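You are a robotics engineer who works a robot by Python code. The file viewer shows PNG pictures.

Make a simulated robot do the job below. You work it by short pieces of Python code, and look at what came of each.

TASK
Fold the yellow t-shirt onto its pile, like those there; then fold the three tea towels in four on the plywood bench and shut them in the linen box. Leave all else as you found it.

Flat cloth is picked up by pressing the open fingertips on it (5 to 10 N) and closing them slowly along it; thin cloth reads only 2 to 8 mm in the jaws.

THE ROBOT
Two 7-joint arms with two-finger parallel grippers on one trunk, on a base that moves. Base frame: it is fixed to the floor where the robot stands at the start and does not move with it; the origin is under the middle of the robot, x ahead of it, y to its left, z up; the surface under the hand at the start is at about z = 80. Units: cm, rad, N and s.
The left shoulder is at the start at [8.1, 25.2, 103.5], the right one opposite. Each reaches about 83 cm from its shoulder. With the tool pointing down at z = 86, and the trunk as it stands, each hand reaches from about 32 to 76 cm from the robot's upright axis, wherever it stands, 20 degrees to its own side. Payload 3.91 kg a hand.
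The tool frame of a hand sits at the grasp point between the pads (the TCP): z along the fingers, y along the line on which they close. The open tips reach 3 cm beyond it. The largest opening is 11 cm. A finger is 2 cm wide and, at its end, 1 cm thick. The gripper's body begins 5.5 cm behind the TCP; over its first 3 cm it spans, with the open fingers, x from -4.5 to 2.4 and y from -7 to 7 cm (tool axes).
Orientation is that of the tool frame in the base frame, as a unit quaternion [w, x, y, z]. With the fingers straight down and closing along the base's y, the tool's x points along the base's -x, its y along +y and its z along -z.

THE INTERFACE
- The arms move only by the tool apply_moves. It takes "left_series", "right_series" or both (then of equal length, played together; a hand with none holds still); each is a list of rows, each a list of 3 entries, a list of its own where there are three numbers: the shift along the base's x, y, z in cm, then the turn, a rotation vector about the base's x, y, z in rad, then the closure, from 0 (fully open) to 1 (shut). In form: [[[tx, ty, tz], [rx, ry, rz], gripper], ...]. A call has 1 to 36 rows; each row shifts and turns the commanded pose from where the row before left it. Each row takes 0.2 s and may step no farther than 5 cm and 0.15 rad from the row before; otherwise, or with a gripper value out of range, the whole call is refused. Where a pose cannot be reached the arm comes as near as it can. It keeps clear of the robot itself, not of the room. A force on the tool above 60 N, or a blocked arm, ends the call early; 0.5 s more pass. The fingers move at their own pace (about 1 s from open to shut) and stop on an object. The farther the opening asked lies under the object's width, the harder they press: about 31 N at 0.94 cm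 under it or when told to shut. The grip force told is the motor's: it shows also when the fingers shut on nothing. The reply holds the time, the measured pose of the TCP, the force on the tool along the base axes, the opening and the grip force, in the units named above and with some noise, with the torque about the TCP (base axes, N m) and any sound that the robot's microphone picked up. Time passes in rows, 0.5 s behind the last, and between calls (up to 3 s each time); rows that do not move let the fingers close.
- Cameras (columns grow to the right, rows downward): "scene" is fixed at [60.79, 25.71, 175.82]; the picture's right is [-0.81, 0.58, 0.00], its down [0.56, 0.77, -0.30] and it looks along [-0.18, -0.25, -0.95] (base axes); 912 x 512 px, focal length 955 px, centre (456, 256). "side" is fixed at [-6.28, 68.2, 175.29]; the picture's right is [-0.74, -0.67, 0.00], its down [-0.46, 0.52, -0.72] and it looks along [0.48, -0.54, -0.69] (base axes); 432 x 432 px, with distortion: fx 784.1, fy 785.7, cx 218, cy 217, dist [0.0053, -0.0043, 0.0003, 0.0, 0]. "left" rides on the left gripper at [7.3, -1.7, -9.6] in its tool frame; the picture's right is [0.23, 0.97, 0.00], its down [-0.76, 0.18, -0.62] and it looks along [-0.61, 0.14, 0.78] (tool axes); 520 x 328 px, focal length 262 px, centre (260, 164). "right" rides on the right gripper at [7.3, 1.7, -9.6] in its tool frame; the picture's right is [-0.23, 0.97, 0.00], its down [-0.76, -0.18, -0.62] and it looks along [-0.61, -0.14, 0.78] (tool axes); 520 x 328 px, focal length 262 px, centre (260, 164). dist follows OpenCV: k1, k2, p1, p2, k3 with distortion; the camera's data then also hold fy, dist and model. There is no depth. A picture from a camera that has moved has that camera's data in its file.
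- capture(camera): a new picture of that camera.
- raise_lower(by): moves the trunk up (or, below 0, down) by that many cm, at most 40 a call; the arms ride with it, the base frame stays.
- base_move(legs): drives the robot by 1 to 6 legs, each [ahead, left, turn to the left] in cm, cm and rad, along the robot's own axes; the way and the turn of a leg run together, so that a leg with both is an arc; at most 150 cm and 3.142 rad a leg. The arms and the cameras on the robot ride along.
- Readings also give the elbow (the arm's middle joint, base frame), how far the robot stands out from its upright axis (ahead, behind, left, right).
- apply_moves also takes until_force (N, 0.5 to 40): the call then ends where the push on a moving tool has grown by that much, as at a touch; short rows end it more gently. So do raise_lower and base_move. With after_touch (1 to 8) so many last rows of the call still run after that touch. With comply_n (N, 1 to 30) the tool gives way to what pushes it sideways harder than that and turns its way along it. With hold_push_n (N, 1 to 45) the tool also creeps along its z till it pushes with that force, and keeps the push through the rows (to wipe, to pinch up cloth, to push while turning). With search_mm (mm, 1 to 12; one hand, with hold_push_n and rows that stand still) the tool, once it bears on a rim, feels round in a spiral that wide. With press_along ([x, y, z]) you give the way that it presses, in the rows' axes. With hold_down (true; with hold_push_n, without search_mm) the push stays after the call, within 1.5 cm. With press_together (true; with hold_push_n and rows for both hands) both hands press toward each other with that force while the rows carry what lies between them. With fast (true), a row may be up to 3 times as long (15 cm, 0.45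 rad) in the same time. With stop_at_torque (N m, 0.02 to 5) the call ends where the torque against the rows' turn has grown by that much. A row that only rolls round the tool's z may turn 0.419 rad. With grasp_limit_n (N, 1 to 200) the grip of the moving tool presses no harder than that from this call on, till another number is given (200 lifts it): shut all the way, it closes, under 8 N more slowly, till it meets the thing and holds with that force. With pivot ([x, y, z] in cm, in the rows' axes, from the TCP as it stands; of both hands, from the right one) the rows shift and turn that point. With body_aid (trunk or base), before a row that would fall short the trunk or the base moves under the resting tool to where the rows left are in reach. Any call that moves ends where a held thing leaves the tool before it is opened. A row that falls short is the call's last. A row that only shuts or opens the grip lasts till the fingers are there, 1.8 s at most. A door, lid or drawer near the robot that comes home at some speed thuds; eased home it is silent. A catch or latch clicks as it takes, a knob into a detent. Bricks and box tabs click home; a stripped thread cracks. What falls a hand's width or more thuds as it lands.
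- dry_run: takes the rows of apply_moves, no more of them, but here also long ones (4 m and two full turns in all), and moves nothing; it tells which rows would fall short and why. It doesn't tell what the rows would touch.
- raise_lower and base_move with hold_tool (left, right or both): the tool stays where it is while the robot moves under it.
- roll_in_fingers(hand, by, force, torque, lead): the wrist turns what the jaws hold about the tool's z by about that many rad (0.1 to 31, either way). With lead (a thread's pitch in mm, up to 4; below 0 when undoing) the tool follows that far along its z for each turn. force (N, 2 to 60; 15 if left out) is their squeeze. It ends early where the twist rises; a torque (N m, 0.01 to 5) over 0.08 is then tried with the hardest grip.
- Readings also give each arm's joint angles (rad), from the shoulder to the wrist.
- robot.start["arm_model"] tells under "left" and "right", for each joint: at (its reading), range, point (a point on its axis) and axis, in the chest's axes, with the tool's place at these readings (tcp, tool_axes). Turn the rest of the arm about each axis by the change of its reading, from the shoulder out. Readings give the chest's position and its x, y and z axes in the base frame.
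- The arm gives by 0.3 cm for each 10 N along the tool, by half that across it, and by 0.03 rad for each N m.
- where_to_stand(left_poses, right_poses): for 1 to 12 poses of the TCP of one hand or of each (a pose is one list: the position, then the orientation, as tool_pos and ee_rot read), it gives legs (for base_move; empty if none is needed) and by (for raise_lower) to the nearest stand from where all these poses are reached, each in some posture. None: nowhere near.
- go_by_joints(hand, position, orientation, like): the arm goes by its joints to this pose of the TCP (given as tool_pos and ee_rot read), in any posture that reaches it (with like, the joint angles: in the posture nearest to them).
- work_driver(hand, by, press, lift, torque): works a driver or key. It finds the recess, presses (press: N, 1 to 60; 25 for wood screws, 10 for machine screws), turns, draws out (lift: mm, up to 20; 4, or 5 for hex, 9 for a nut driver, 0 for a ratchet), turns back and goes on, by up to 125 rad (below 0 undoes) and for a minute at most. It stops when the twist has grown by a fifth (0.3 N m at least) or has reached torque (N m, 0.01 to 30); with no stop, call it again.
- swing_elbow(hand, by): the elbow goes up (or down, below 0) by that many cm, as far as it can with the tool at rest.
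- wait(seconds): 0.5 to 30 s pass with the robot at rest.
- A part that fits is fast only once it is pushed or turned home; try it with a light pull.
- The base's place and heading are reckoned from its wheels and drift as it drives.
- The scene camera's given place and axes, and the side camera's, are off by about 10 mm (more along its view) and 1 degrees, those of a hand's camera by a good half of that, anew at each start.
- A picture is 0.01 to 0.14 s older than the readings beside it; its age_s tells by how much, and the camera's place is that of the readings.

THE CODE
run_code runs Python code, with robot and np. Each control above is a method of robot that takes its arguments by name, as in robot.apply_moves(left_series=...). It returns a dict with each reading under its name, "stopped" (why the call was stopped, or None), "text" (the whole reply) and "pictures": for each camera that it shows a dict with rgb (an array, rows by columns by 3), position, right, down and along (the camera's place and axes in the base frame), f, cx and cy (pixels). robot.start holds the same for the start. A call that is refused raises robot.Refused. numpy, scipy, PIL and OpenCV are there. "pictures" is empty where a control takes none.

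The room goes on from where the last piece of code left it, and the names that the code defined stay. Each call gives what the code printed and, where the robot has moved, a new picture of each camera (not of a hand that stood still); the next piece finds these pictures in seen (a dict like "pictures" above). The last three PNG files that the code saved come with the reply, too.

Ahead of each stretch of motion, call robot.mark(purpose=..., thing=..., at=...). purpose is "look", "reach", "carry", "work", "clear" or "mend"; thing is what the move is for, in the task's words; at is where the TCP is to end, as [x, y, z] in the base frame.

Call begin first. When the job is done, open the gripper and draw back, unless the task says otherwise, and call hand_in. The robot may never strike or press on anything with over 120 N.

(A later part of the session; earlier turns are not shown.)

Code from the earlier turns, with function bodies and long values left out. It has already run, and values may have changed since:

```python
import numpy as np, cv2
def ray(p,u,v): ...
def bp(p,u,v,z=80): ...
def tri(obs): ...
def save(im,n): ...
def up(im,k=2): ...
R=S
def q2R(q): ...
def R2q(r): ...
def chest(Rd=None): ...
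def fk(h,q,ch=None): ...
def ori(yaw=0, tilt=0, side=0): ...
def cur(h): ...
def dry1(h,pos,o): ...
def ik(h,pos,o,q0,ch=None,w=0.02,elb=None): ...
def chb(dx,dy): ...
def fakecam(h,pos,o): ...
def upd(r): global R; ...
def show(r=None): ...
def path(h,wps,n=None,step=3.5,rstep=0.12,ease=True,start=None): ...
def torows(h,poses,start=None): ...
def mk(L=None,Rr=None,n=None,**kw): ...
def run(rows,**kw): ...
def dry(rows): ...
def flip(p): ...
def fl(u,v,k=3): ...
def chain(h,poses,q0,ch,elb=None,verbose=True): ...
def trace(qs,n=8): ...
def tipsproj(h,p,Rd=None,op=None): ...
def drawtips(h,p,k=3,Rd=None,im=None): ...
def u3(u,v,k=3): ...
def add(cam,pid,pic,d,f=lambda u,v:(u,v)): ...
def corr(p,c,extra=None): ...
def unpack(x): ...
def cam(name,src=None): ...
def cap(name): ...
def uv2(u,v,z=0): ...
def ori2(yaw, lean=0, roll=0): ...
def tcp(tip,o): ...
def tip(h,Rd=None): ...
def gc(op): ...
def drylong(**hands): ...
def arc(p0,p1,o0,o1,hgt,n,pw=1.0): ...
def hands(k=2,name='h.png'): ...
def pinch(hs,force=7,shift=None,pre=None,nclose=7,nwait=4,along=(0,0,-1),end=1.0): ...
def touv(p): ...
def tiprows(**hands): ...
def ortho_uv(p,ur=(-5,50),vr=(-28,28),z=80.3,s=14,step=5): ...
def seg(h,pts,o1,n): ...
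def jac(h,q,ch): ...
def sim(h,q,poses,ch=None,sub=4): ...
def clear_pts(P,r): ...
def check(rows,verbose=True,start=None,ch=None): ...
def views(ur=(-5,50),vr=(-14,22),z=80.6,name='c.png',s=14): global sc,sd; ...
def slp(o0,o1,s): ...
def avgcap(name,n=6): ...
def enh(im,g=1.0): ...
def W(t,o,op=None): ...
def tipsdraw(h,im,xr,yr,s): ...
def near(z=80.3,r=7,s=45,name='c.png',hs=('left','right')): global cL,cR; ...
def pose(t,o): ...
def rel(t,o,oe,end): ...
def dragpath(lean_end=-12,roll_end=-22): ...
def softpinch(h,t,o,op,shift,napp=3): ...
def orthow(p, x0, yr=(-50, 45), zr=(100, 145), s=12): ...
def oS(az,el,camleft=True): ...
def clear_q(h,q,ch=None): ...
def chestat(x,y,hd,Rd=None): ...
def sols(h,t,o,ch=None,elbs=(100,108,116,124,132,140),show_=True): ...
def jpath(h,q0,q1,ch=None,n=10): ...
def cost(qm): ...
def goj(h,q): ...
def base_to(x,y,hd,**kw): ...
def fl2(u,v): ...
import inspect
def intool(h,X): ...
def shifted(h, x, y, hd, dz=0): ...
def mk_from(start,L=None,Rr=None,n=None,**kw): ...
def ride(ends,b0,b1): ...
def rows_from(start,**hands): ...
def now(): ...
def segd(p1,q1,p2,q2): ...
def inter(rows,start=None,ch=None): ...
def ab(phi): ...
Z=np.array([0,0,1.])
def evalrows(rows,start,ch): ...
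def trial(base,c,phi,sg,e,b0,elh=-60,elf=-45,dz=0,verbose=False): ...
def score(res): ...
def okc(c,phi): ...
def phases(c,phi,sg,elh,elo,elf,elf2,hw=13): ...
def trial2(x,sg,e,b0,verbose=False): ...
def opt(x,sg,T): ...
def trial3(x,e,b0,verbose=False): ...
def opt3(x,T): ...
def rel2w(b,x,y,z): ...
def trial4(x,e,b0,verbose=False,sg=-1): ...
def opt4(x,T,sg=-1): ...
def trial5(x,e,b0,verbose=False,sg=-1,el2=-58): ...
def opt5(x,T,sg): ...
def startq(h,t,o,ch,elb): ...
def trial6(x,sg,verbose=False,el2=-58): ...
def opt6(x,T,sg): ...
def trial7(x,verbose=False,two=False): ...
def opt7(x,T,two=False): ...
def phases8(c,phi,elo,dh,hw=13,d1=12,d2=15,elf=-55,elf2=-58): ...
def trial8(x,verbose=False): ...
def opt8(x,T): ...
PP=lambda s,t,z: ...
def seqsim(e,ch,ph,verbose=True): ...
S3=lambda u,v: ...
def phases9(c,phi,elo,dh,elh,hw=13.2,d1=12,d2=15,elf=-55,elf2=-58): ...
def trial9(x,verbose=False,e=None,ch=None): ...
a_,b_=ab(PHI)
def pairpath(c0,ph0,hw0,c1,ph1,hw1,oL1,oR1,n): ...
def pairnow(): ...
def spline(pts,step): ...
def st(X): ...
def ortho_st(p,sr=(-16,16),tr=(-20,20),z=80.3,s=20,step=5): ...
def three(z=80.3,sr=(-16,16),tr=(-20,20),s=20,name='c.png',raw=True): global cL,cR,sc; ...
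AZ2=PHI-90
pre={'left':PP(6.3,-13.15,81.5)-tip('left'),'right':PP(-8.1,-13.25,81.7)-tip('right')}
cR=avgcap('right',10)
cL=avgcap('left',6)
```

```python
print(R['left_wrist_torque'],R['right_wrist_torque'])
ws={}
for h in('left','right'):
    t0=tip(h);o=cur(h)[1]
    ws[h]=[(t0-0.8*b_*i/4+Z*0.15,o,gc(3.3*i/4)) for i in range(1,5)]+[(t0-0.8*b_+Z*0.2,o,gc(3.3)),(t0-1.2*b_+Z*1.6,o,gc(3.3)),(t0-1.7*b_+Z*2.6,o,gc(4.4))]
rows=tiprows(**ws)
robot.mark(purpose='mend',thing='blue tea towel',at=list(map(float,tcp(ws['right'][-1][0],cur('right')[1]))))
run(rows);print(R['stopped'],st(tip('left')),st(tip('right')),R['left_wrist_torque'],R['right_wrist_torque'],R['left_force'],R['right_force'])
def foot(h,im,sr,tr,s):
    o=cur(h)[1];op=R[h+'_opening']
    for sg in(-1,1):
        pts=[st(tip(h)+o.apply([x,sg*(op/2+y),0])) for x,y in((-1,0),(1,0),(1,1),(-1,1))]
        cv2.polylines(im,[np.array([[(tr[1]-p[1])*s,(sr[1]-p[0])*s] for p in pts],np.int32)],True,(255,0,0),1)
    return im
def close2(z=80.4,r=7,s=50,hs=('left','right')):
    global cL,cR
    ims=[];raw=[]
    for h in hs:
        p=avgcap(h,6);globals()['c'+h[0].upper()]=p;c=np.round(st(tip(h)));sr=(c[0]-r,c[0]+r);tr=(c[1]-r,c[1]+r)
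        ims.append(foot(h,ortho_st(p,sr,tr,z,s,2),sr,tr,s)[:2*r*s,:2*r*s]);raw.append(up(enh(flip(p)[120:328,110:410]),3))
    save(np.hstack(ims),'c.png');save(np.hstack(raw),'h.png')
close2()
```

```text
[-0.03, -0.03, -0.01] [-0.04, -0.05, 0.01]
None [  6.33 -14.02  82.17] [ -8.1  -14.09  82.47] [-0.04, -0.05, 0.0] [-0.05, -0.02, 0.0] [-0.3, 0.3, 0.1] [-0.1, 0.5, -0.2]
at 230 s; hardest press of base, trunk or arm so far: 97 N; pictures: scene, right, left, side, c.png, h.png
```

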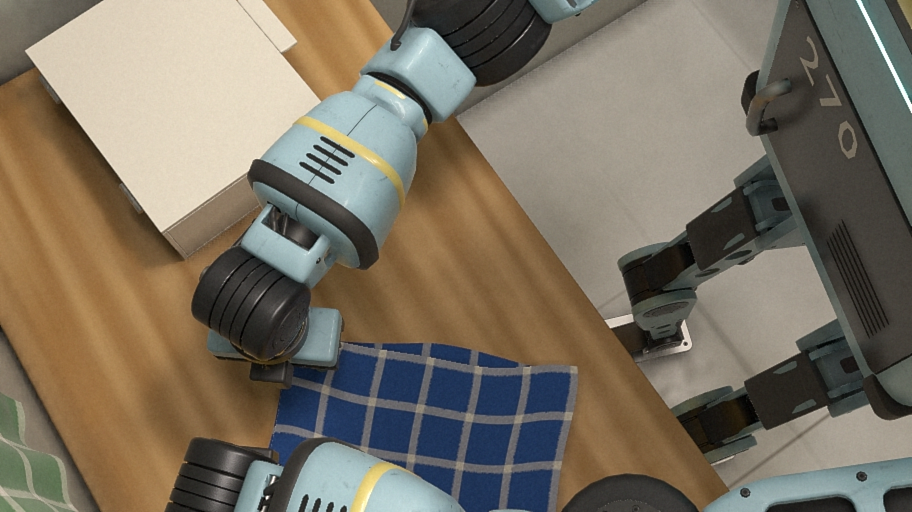

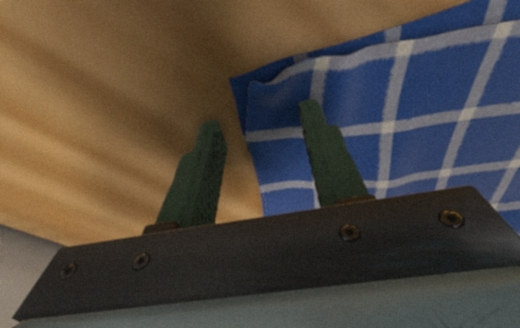

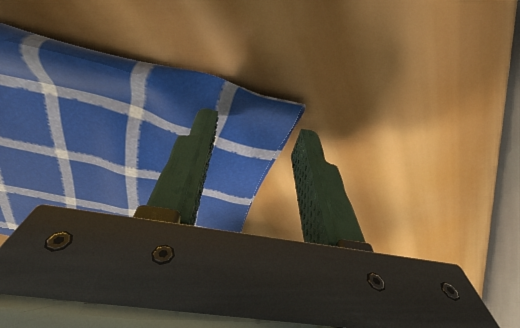

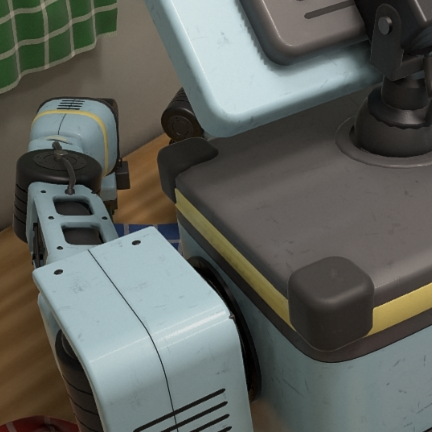

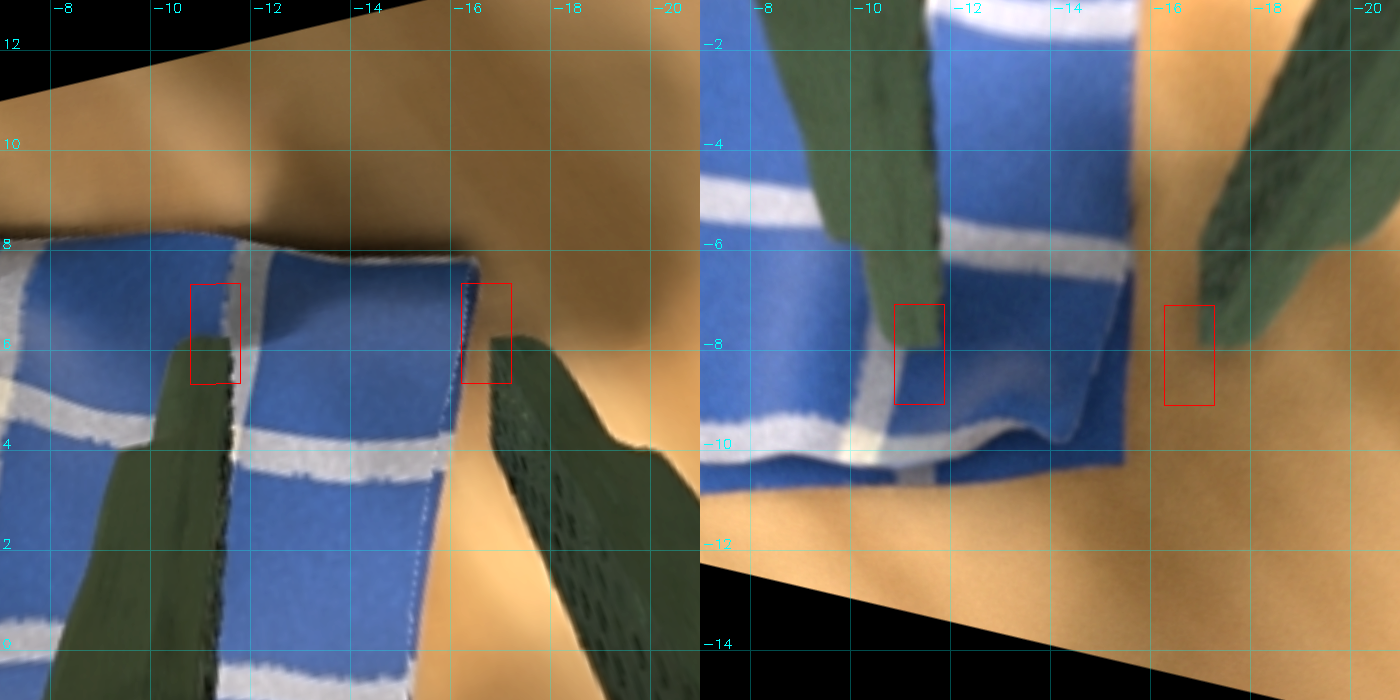

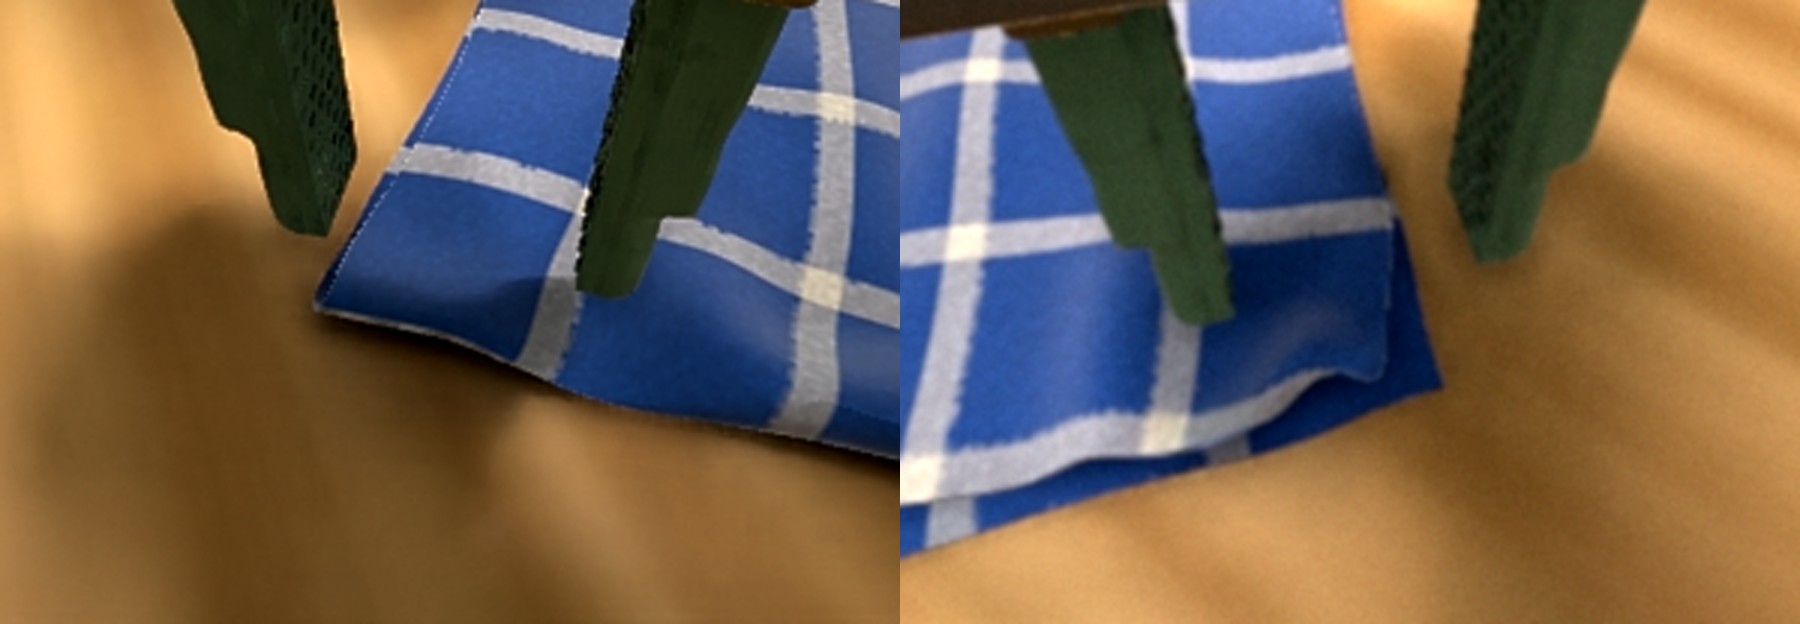

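```python
tq0={h:np.array(R[h+'_wrist_torque']) for h in('left','right')};f0={h:np.array(R[h+'_force']) for h in tq0}
def press(tg,force=8,n=3,nwait=3):
    ws={}
    for h,(t,o,op) in tg.items():
        t0=tip(h);o0=cur(h)[1];ws[h]=[(t0+(np.array(t)-t0)*s,slp(o0,o,s),gc(op)) for s in np.arange(1,n+1)/n]+[(t,o,gc(op))]*nwait
    return run(tiprows(**ws),hold_push_n=force,press_along=[0,0,-1])
def share(h,d):
    # offset of the contact force from the tool axis along d (cm)
    F=np.array(R[h+'_force'])-f0[h];T=np.array(R[h+'_wrist_torque'])-tq0[h];T=T*100-np.cross([0,0,-3],F)
    r=np.cross(F,T)/(F@F);return round(float(r@d),2),np.round(F,1)
press({'left':(PP(5.7,-14.15,81.3),oS(AZ2,-92.5),4.4),'right':(PP(-8.3,-13.65,81.6),oS(AZ2,-92.5,False),4.4)})
for h in tq0: print(h,st(tip(h)),share(h,b_))
close2()
```

```text
left [  5.98 -13.9   81.13] (1.2, array([0.8, 0.2, 0.1]))
right [ -8.14 -13.77  81.16] (-1.58, array([-0.2, -0.4, -0.6]))
at 231 s; hardest press of base, trunk or arm so far: 97 N; pictures: scene, right, left, side, c.png, h.png
```

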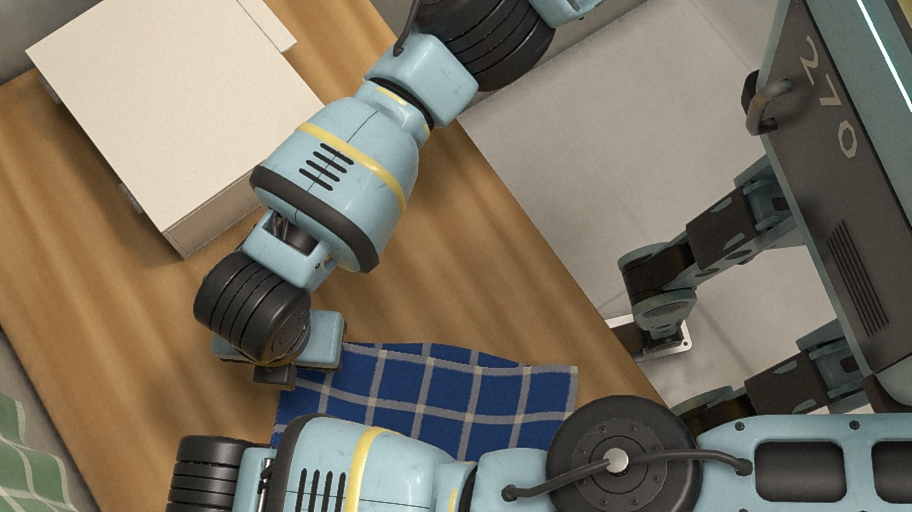

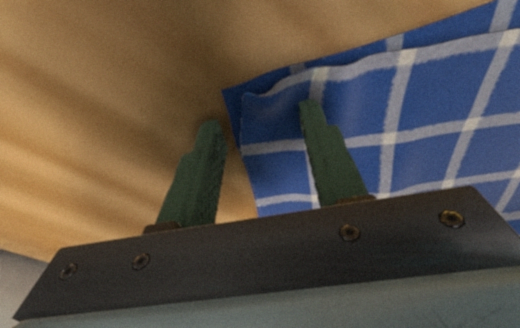

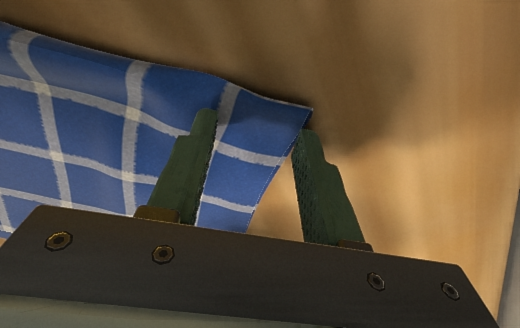

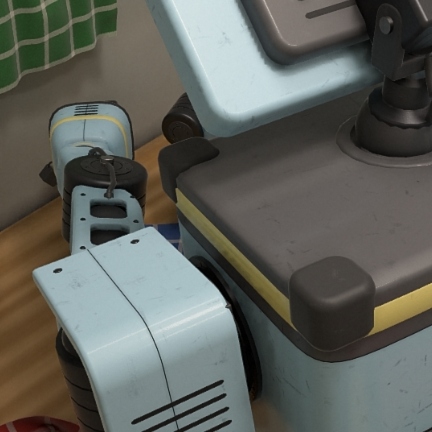

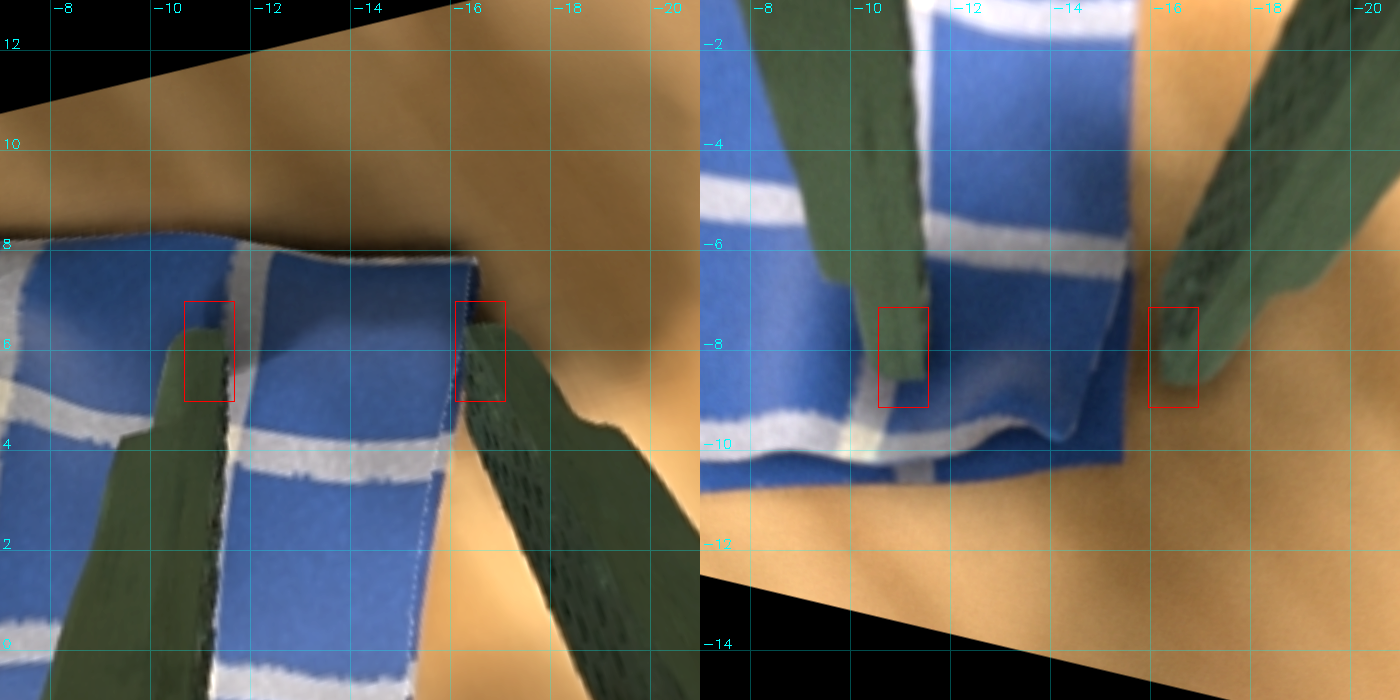

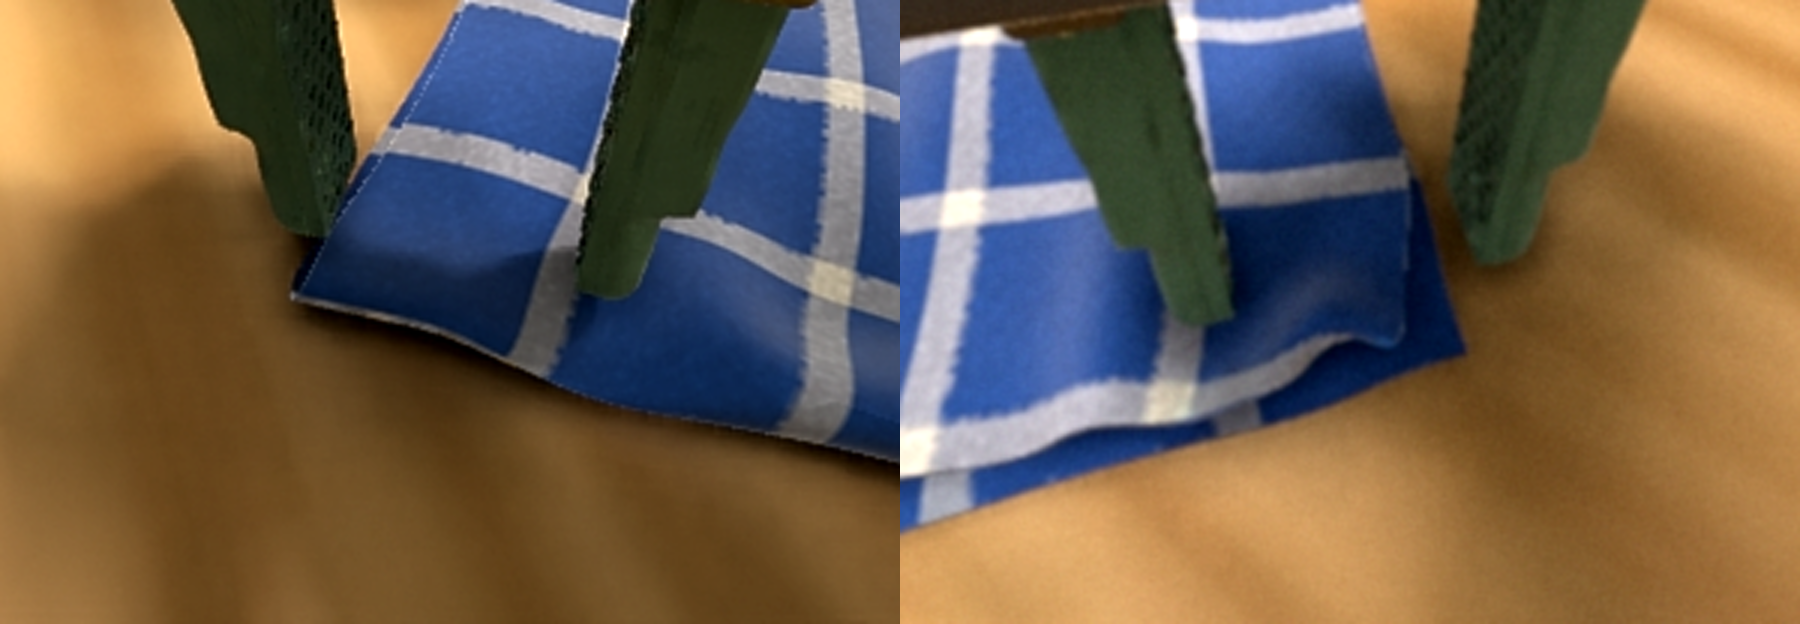

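```python
print(R['text'])
```

```text
time_s: 230.7
left_tool_pos: [71.88, 10.29, 84.13]
left_ee_rot: [-0.012, 0.913, 0.407, -0.004]
left_force: [0.5, 0.5, 0.2]
left_wrist_torque: [-0.07, 0.07, 0.0]
left_opening: 4.43
left_grasp_force: 0.0
left_joint angles: [1.45, -0.178, -1.857, 0.225, 1.717, -1.239, -1.534]
left_elbow: [49.29, 27.82, 113.4]
left hand out of reach, approached as far as the arm can: row 2 (row 2: the arm is stretched; short by 0.1 cm and 0.0 rad)
right_tool_pos: [62.35, -0.12, 84.16]
right_ee_rot: [-0.006, -0.406, 0.914, 0.013]
right_force: [-0.3, 0.1, -0.8]
right_wrist_torque: [0.0, -0.05, 0.0]
right_opening: 4.4
right_grasp_force: 0.0
right_joint angles: [1.134, 0.033, -0.984, 0.923, 0.771, -1.567, -0.482]
right_elbow: [33.28, -9.18, 105.9]
left joints allow a turn about the tool's z of: [0.0, 0.0]
right joints allow a turn about the tool's z of: [3.84, -2.618]
trunk travel left (down, up): [-49.6, 1.8]
robot x, y, heading: [13.42, 23.34, -0.344]
stands out: [66.0, 28.0, 32.0, 32.0]
chest position: [13.38, 23.31, 124.82]
chest axes: [[0.9222, -0.3315, -0.1992], [0.3382, 0.9411, -0.0004], [0.1876, -0.067, 0.98]]
hardest press of base, trunk or arm so far: 97 N
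stops so far: 1
at 231 s; hardest press of base, trunk or arm so far: 97 N; pictures: none, as the robot has not moved
```

```python
robot.mark(purpose='mend',thing='blue tea towel',at=list(map(float,PP(5.7,-14.2,83))))
upd(robot.base_move(legs=[[2.1,-0.7,0.]],hold_tool='both'));print(R['robot x, y, heading'],R['stopped'],R['left_joint angles'],st(tip('left')),st(tip('right')))
tq0={h:np.array(R[h+'_wrist_torque']) for h in('left','right')};f0={h:np.array(R[h+'_force']) for h in tq0}
close2()
```

```text
[13.73, 22.88, -0.347] None [1.422, -0.267, -1.838, 0.028, 1.726, -1.253, -1.642] [  6.03 -14.06  81.02] [ -8.17 -13.7   81.16]
at 234 s; hardest press of base, trunk or arm so far: 97 N; pictures: scene, side, c.png, h.png
```

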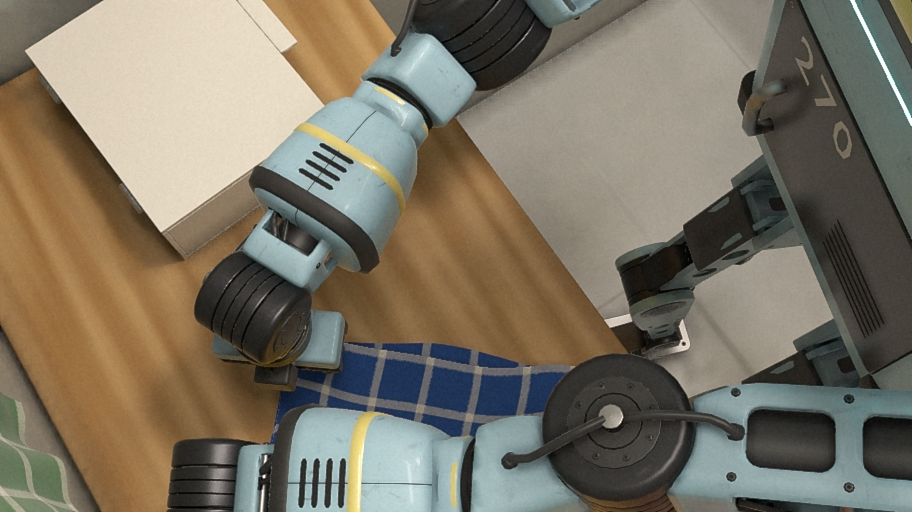

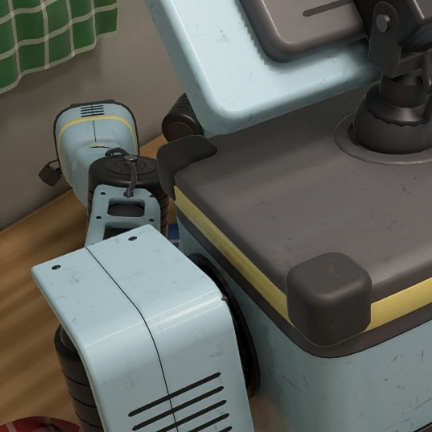

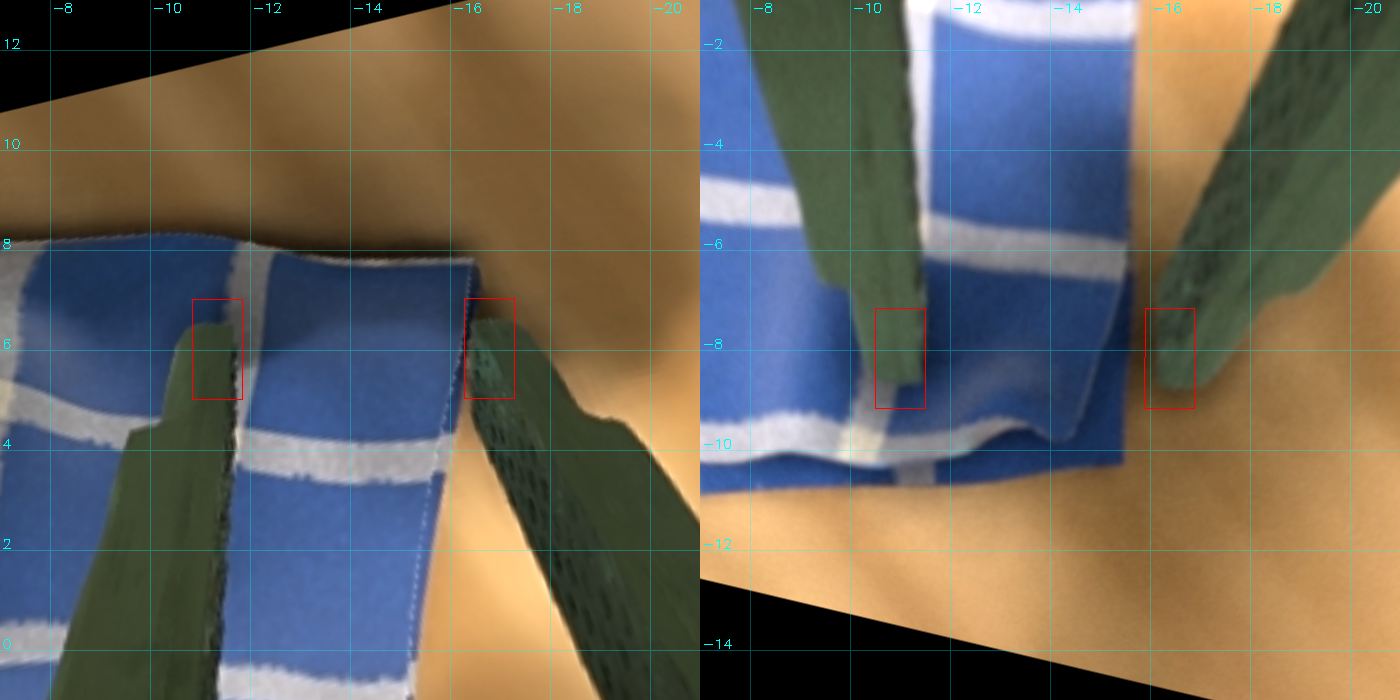

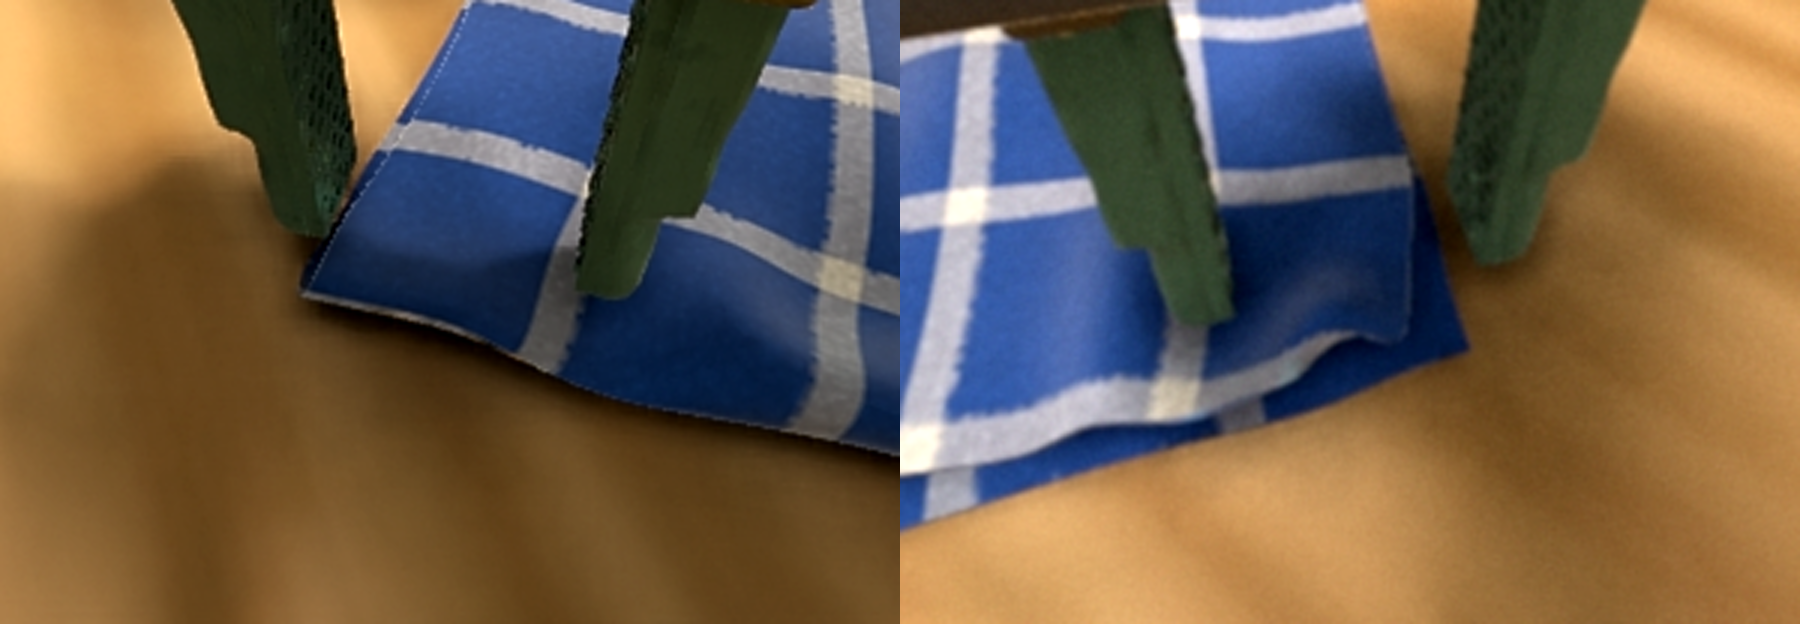

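```python
print(R['text'])
for i,p in enumerate(fk('left',R['left_joint angles'])[2]): print(i,np.round(p,1))
```

```text
time_s: 233.6
left_tool_pos: [72.03, 10.21, 84.02]
left_ee_rot: [-0.012, 0.913, 0.407, -0.003]
left_force: [0.0, 0.0, 0.0]
left_wrist_torque: [-0.01, 0.01, 0.01]
left_opening: 4.43
left_grasp_force: 0.0
left_joint angles: [1.422, -0.267, -1.838, 0.028, 1.726, -1.253, -1.642]
left_elbow: [47.51, 25.28, 112.91]
right_tool_pos: [62.28, -0.09, 84.16]
right_ee_rot: [-0.006, -0.406, 0.914, 0.013]
right_force: [-0.6, 0.2, -0.5]
right_wrist_torque: [-0.02, -0.08, 0.0]
right_opening: 4.4
right_grasp_force: 0.0
right_joint angles: [1.126, 0.04, -0.984, 0.951, 0.77, -1.578, -0.466]
right_elbow: [33.29, -9.61, 105.59]
trunk travel left (down, up): [-49.6, 1.8]
robot x, y, heading: [13.73, 22.88, -0.347]
stands out: [66.0, 28.0, 32.0, 32.0]
chest position: [13.64, 23.06, 124.76]
chest axes: [[0.922, -0.3312, -0.2003], [0.3381, 0.9411, 0.0], [0.1885, -0.0677, 0.9797]]
hardest press of base, trunk or arm so far: 97 N
stops so far: 1
cut short: leg 1
0 [ 21.6  39.5 124.4]
1 [ 24.   46.1 124.4]
2 [ 31.6  40.6 121.1]
3 [ 47.5  25.4 112.9]
4 [ 56.8  22.  110. ]
5 [ 72.4   9.9 103. ]
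6 [72.3 10.  97.5]
at 234 s; hardest press of base, trunk or arm so far: 97 N; pictures: none, as the robot has not moved
```

```python
dv=np.array([2.4,-1.8,0])
rows=tiprows(**{h:[(tip(h)+Z*1.3-dv*0.1,cur(h)[1]),(tip(h)+Z*1.7-dv*0.6,cur(h)[1]),(tip(h)+Z*1.7-dv,cur(h)[1])] for h in('left','right')})
if dry(rows):
    run(rows);b=np.array(R['robot x, y, heading']);base_to(b[0]+dv[0],b[1]+dv[1],b[2])
    print(R['robot x, y, heading'],R['stopped'],R['left_joint angles'],st(tip('left')),st(tip('right')))
    close2()
```

```text
3 rows: left hand would fall short: row 1, 2, 3 (row 1: joint 4 at its end (1 is at the shoulder); short by 1.2 cm and 0.0 rad; another posture of the arm reaches the last pose; with body_aid the robot looks for a place from which the rows are in reach)
at 234 s; hardest press of base, trunk or arm so far: 97 N; pictures: scene, side
```

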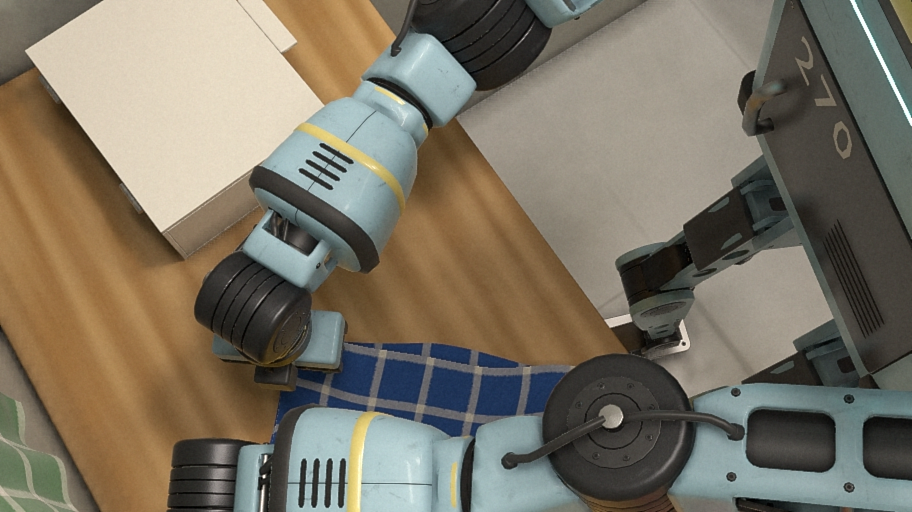

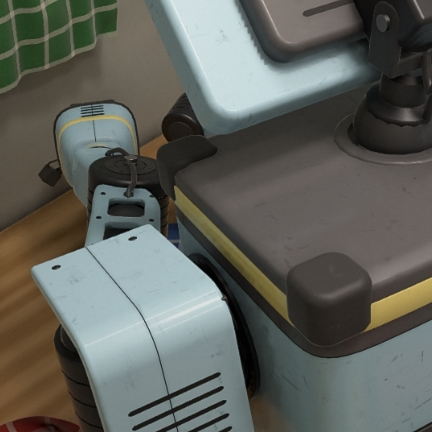

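```python
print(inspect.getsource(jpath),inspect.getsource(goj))
oL=cur('left')[1];tL=tip('left')+Z*3-dv
q,ep,er,pts=ik('left',tcp(tL,oL),oL,[1.58,0.03,-1.93,0.8,1.73,-1.19,-1.3]);print(q,ep,er)
q0=np.array(R['left_joint angles'])
for s in np.linspace(0,1,9):
    p,T,pts=fk('left',q0+(q-q0)*s);print(np.round(st(p+3*T[:,2]),2),end=' ')
```

```text
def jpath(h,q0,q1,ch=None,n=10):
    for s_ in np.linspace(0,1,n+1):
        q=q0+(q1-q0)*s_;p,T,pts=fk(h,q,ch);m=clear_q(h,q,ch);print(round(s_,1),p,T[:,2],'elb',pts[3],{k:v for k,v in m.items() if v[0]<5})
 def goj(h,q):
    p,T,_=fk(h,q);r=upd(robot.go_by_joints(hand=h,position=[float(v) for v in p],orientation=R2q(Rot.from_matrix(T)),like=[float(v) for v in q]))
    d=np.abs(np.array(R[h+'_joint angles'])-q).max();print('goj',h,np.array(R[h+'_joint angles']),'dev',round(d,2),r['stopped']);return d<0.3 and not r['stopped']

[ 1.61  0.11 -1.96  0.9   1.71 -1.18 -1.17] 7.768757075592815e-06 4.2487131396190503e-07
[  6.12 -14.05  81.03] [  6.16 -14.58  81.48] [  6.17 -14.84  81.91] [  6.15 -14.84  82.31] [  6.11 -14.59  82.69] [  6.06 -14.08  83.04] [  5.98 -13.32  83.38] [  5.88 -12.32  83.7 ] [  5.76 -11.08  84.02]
at 234 s; hardest press of base, trunk or arm so far: 97 N; pictures: none, as the robot has not moved
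```

```python
if goj('left',q):
    rows=tiprows(right=[(tip('right')+Z*1.2-dv*0.2,cur('right')[1]),(tip('right')+Z*1.8-dv*0.7,cur('right')[1]),(tip('right')+Z*2-dv,cur('right')[1])])
    run(rows);b=np.array(R['robot x, y, heading']);base_to(b[0]+dv[0],b[1]+dv[1],b[2])
    print(R['robot x, y, heading'],R['stopped'],R['left_joint angles'],st(tip('left')),st(tip('right')))
    close2()
```

```text
goj left [ 1.59  0.13 -1.9   0.91  1.65 -1.2  -1.16] dev 0.06 None
[16.14, 21.3, -0.345] None [1.59, 0.122, -1.897, 0.897, 1.651, -1.21, -1.169] [  5.96 -13.99  84.07] [ -8.18 -13.67  83.3 ]
at 239 s; hardest press of base, trunk or arm so far: 97 N; pictures: scene, right, left, side, c.png, h.png
```

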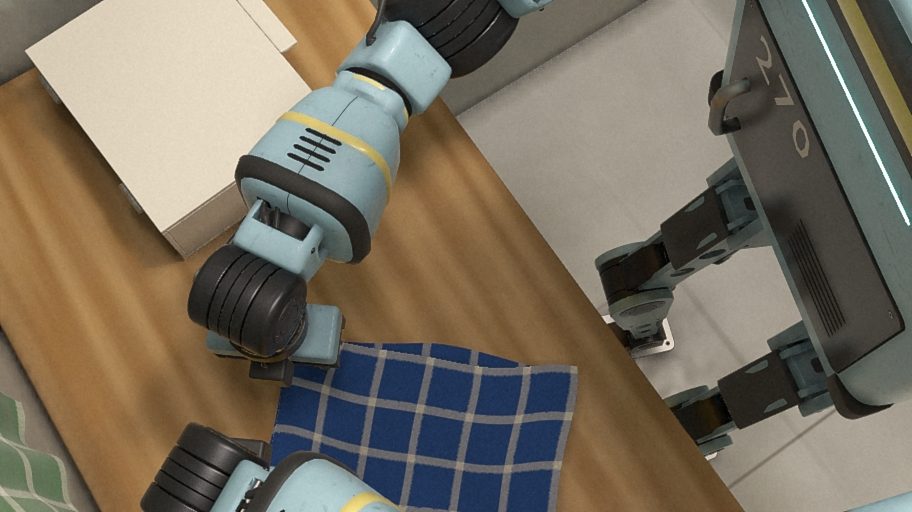

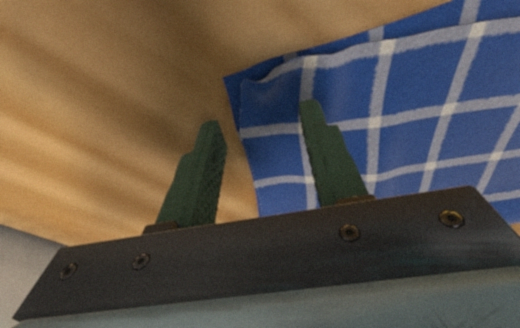

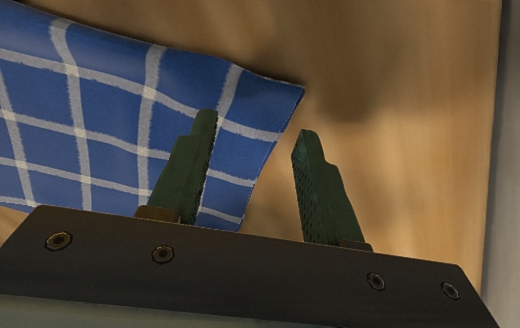

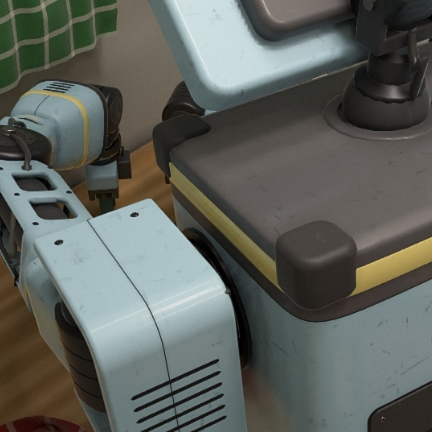

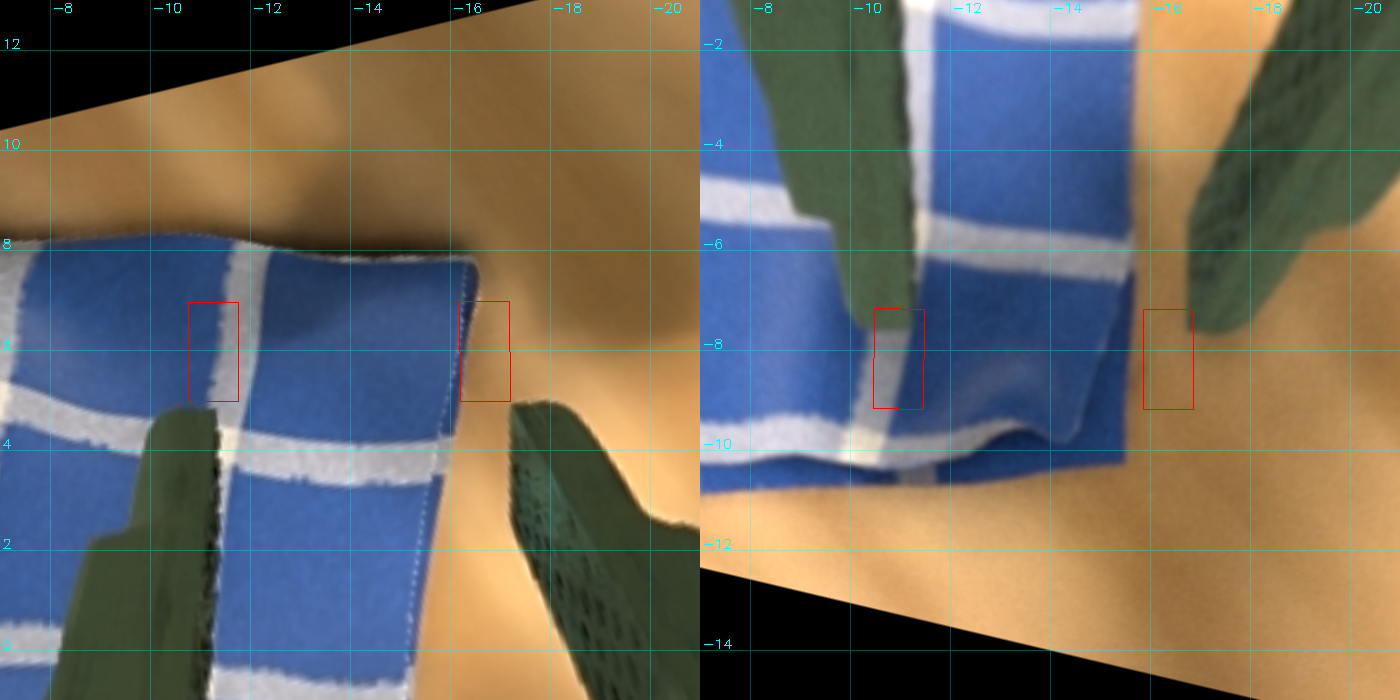

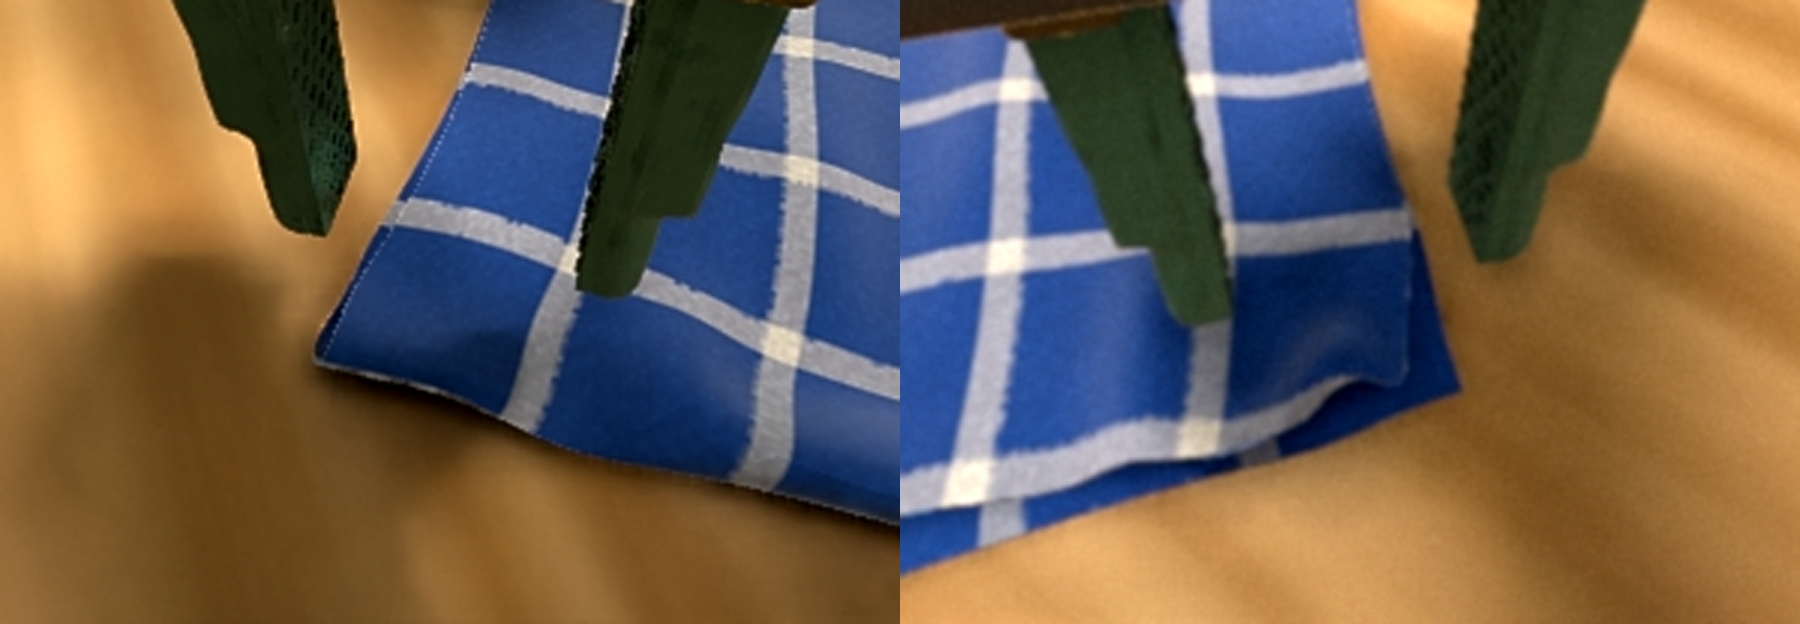

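```python
tq0={h:np.array(R[h+'_wrist_torque']) for h in('left','right')};f0={h:np.array(R[h+'_force']) for h in tq0};print(tq0,f0)
robot.mark(purpose='mend',thing='blue tea towel',at=list(map(float,PP(5.6,-14.2,83))))
press({'left':(PP(5.5,-14.2,81.6),oS(AZ2,-92.5),4.4),'right':(PP(-8.3,-13.65,81.9),oS(AZ2,-92.5,False),4.4)},n=2,nwait=4)
print(R['stopped'],R['left_joint angles'])
for h in tq0: print(h,st(tip(h)),share(h,b_),R[h+'_wrist_torque'])
close2()
```

```text
{'left': array([-0.05, -0.02,  0.01]), 'right': array([-0.05, -0.05,  0.  ])} {'left': array([-0.2,  0.3,  0.1]), 'right': array([-0.4,  0.5, -0.5])}
None [1.485, 0.026, -1.88, 0.682, 1.642, -1.192, -1.272]
left [  5.49 -14.24  79.92] (-1.2, array([0.5, 0.6, 6.3])) [-0.06, -0.11, 0.03]
right [ -8.28 -13.74  80.3 ] (1.22, array([ 0.2, -1. ,  9.8])) [-0.05, 0.08, 0.0]
at 241 s; hardest press of base, trunk or arm so far: 97 N; pictures: scene, right, left, side, c.png, h.png
```

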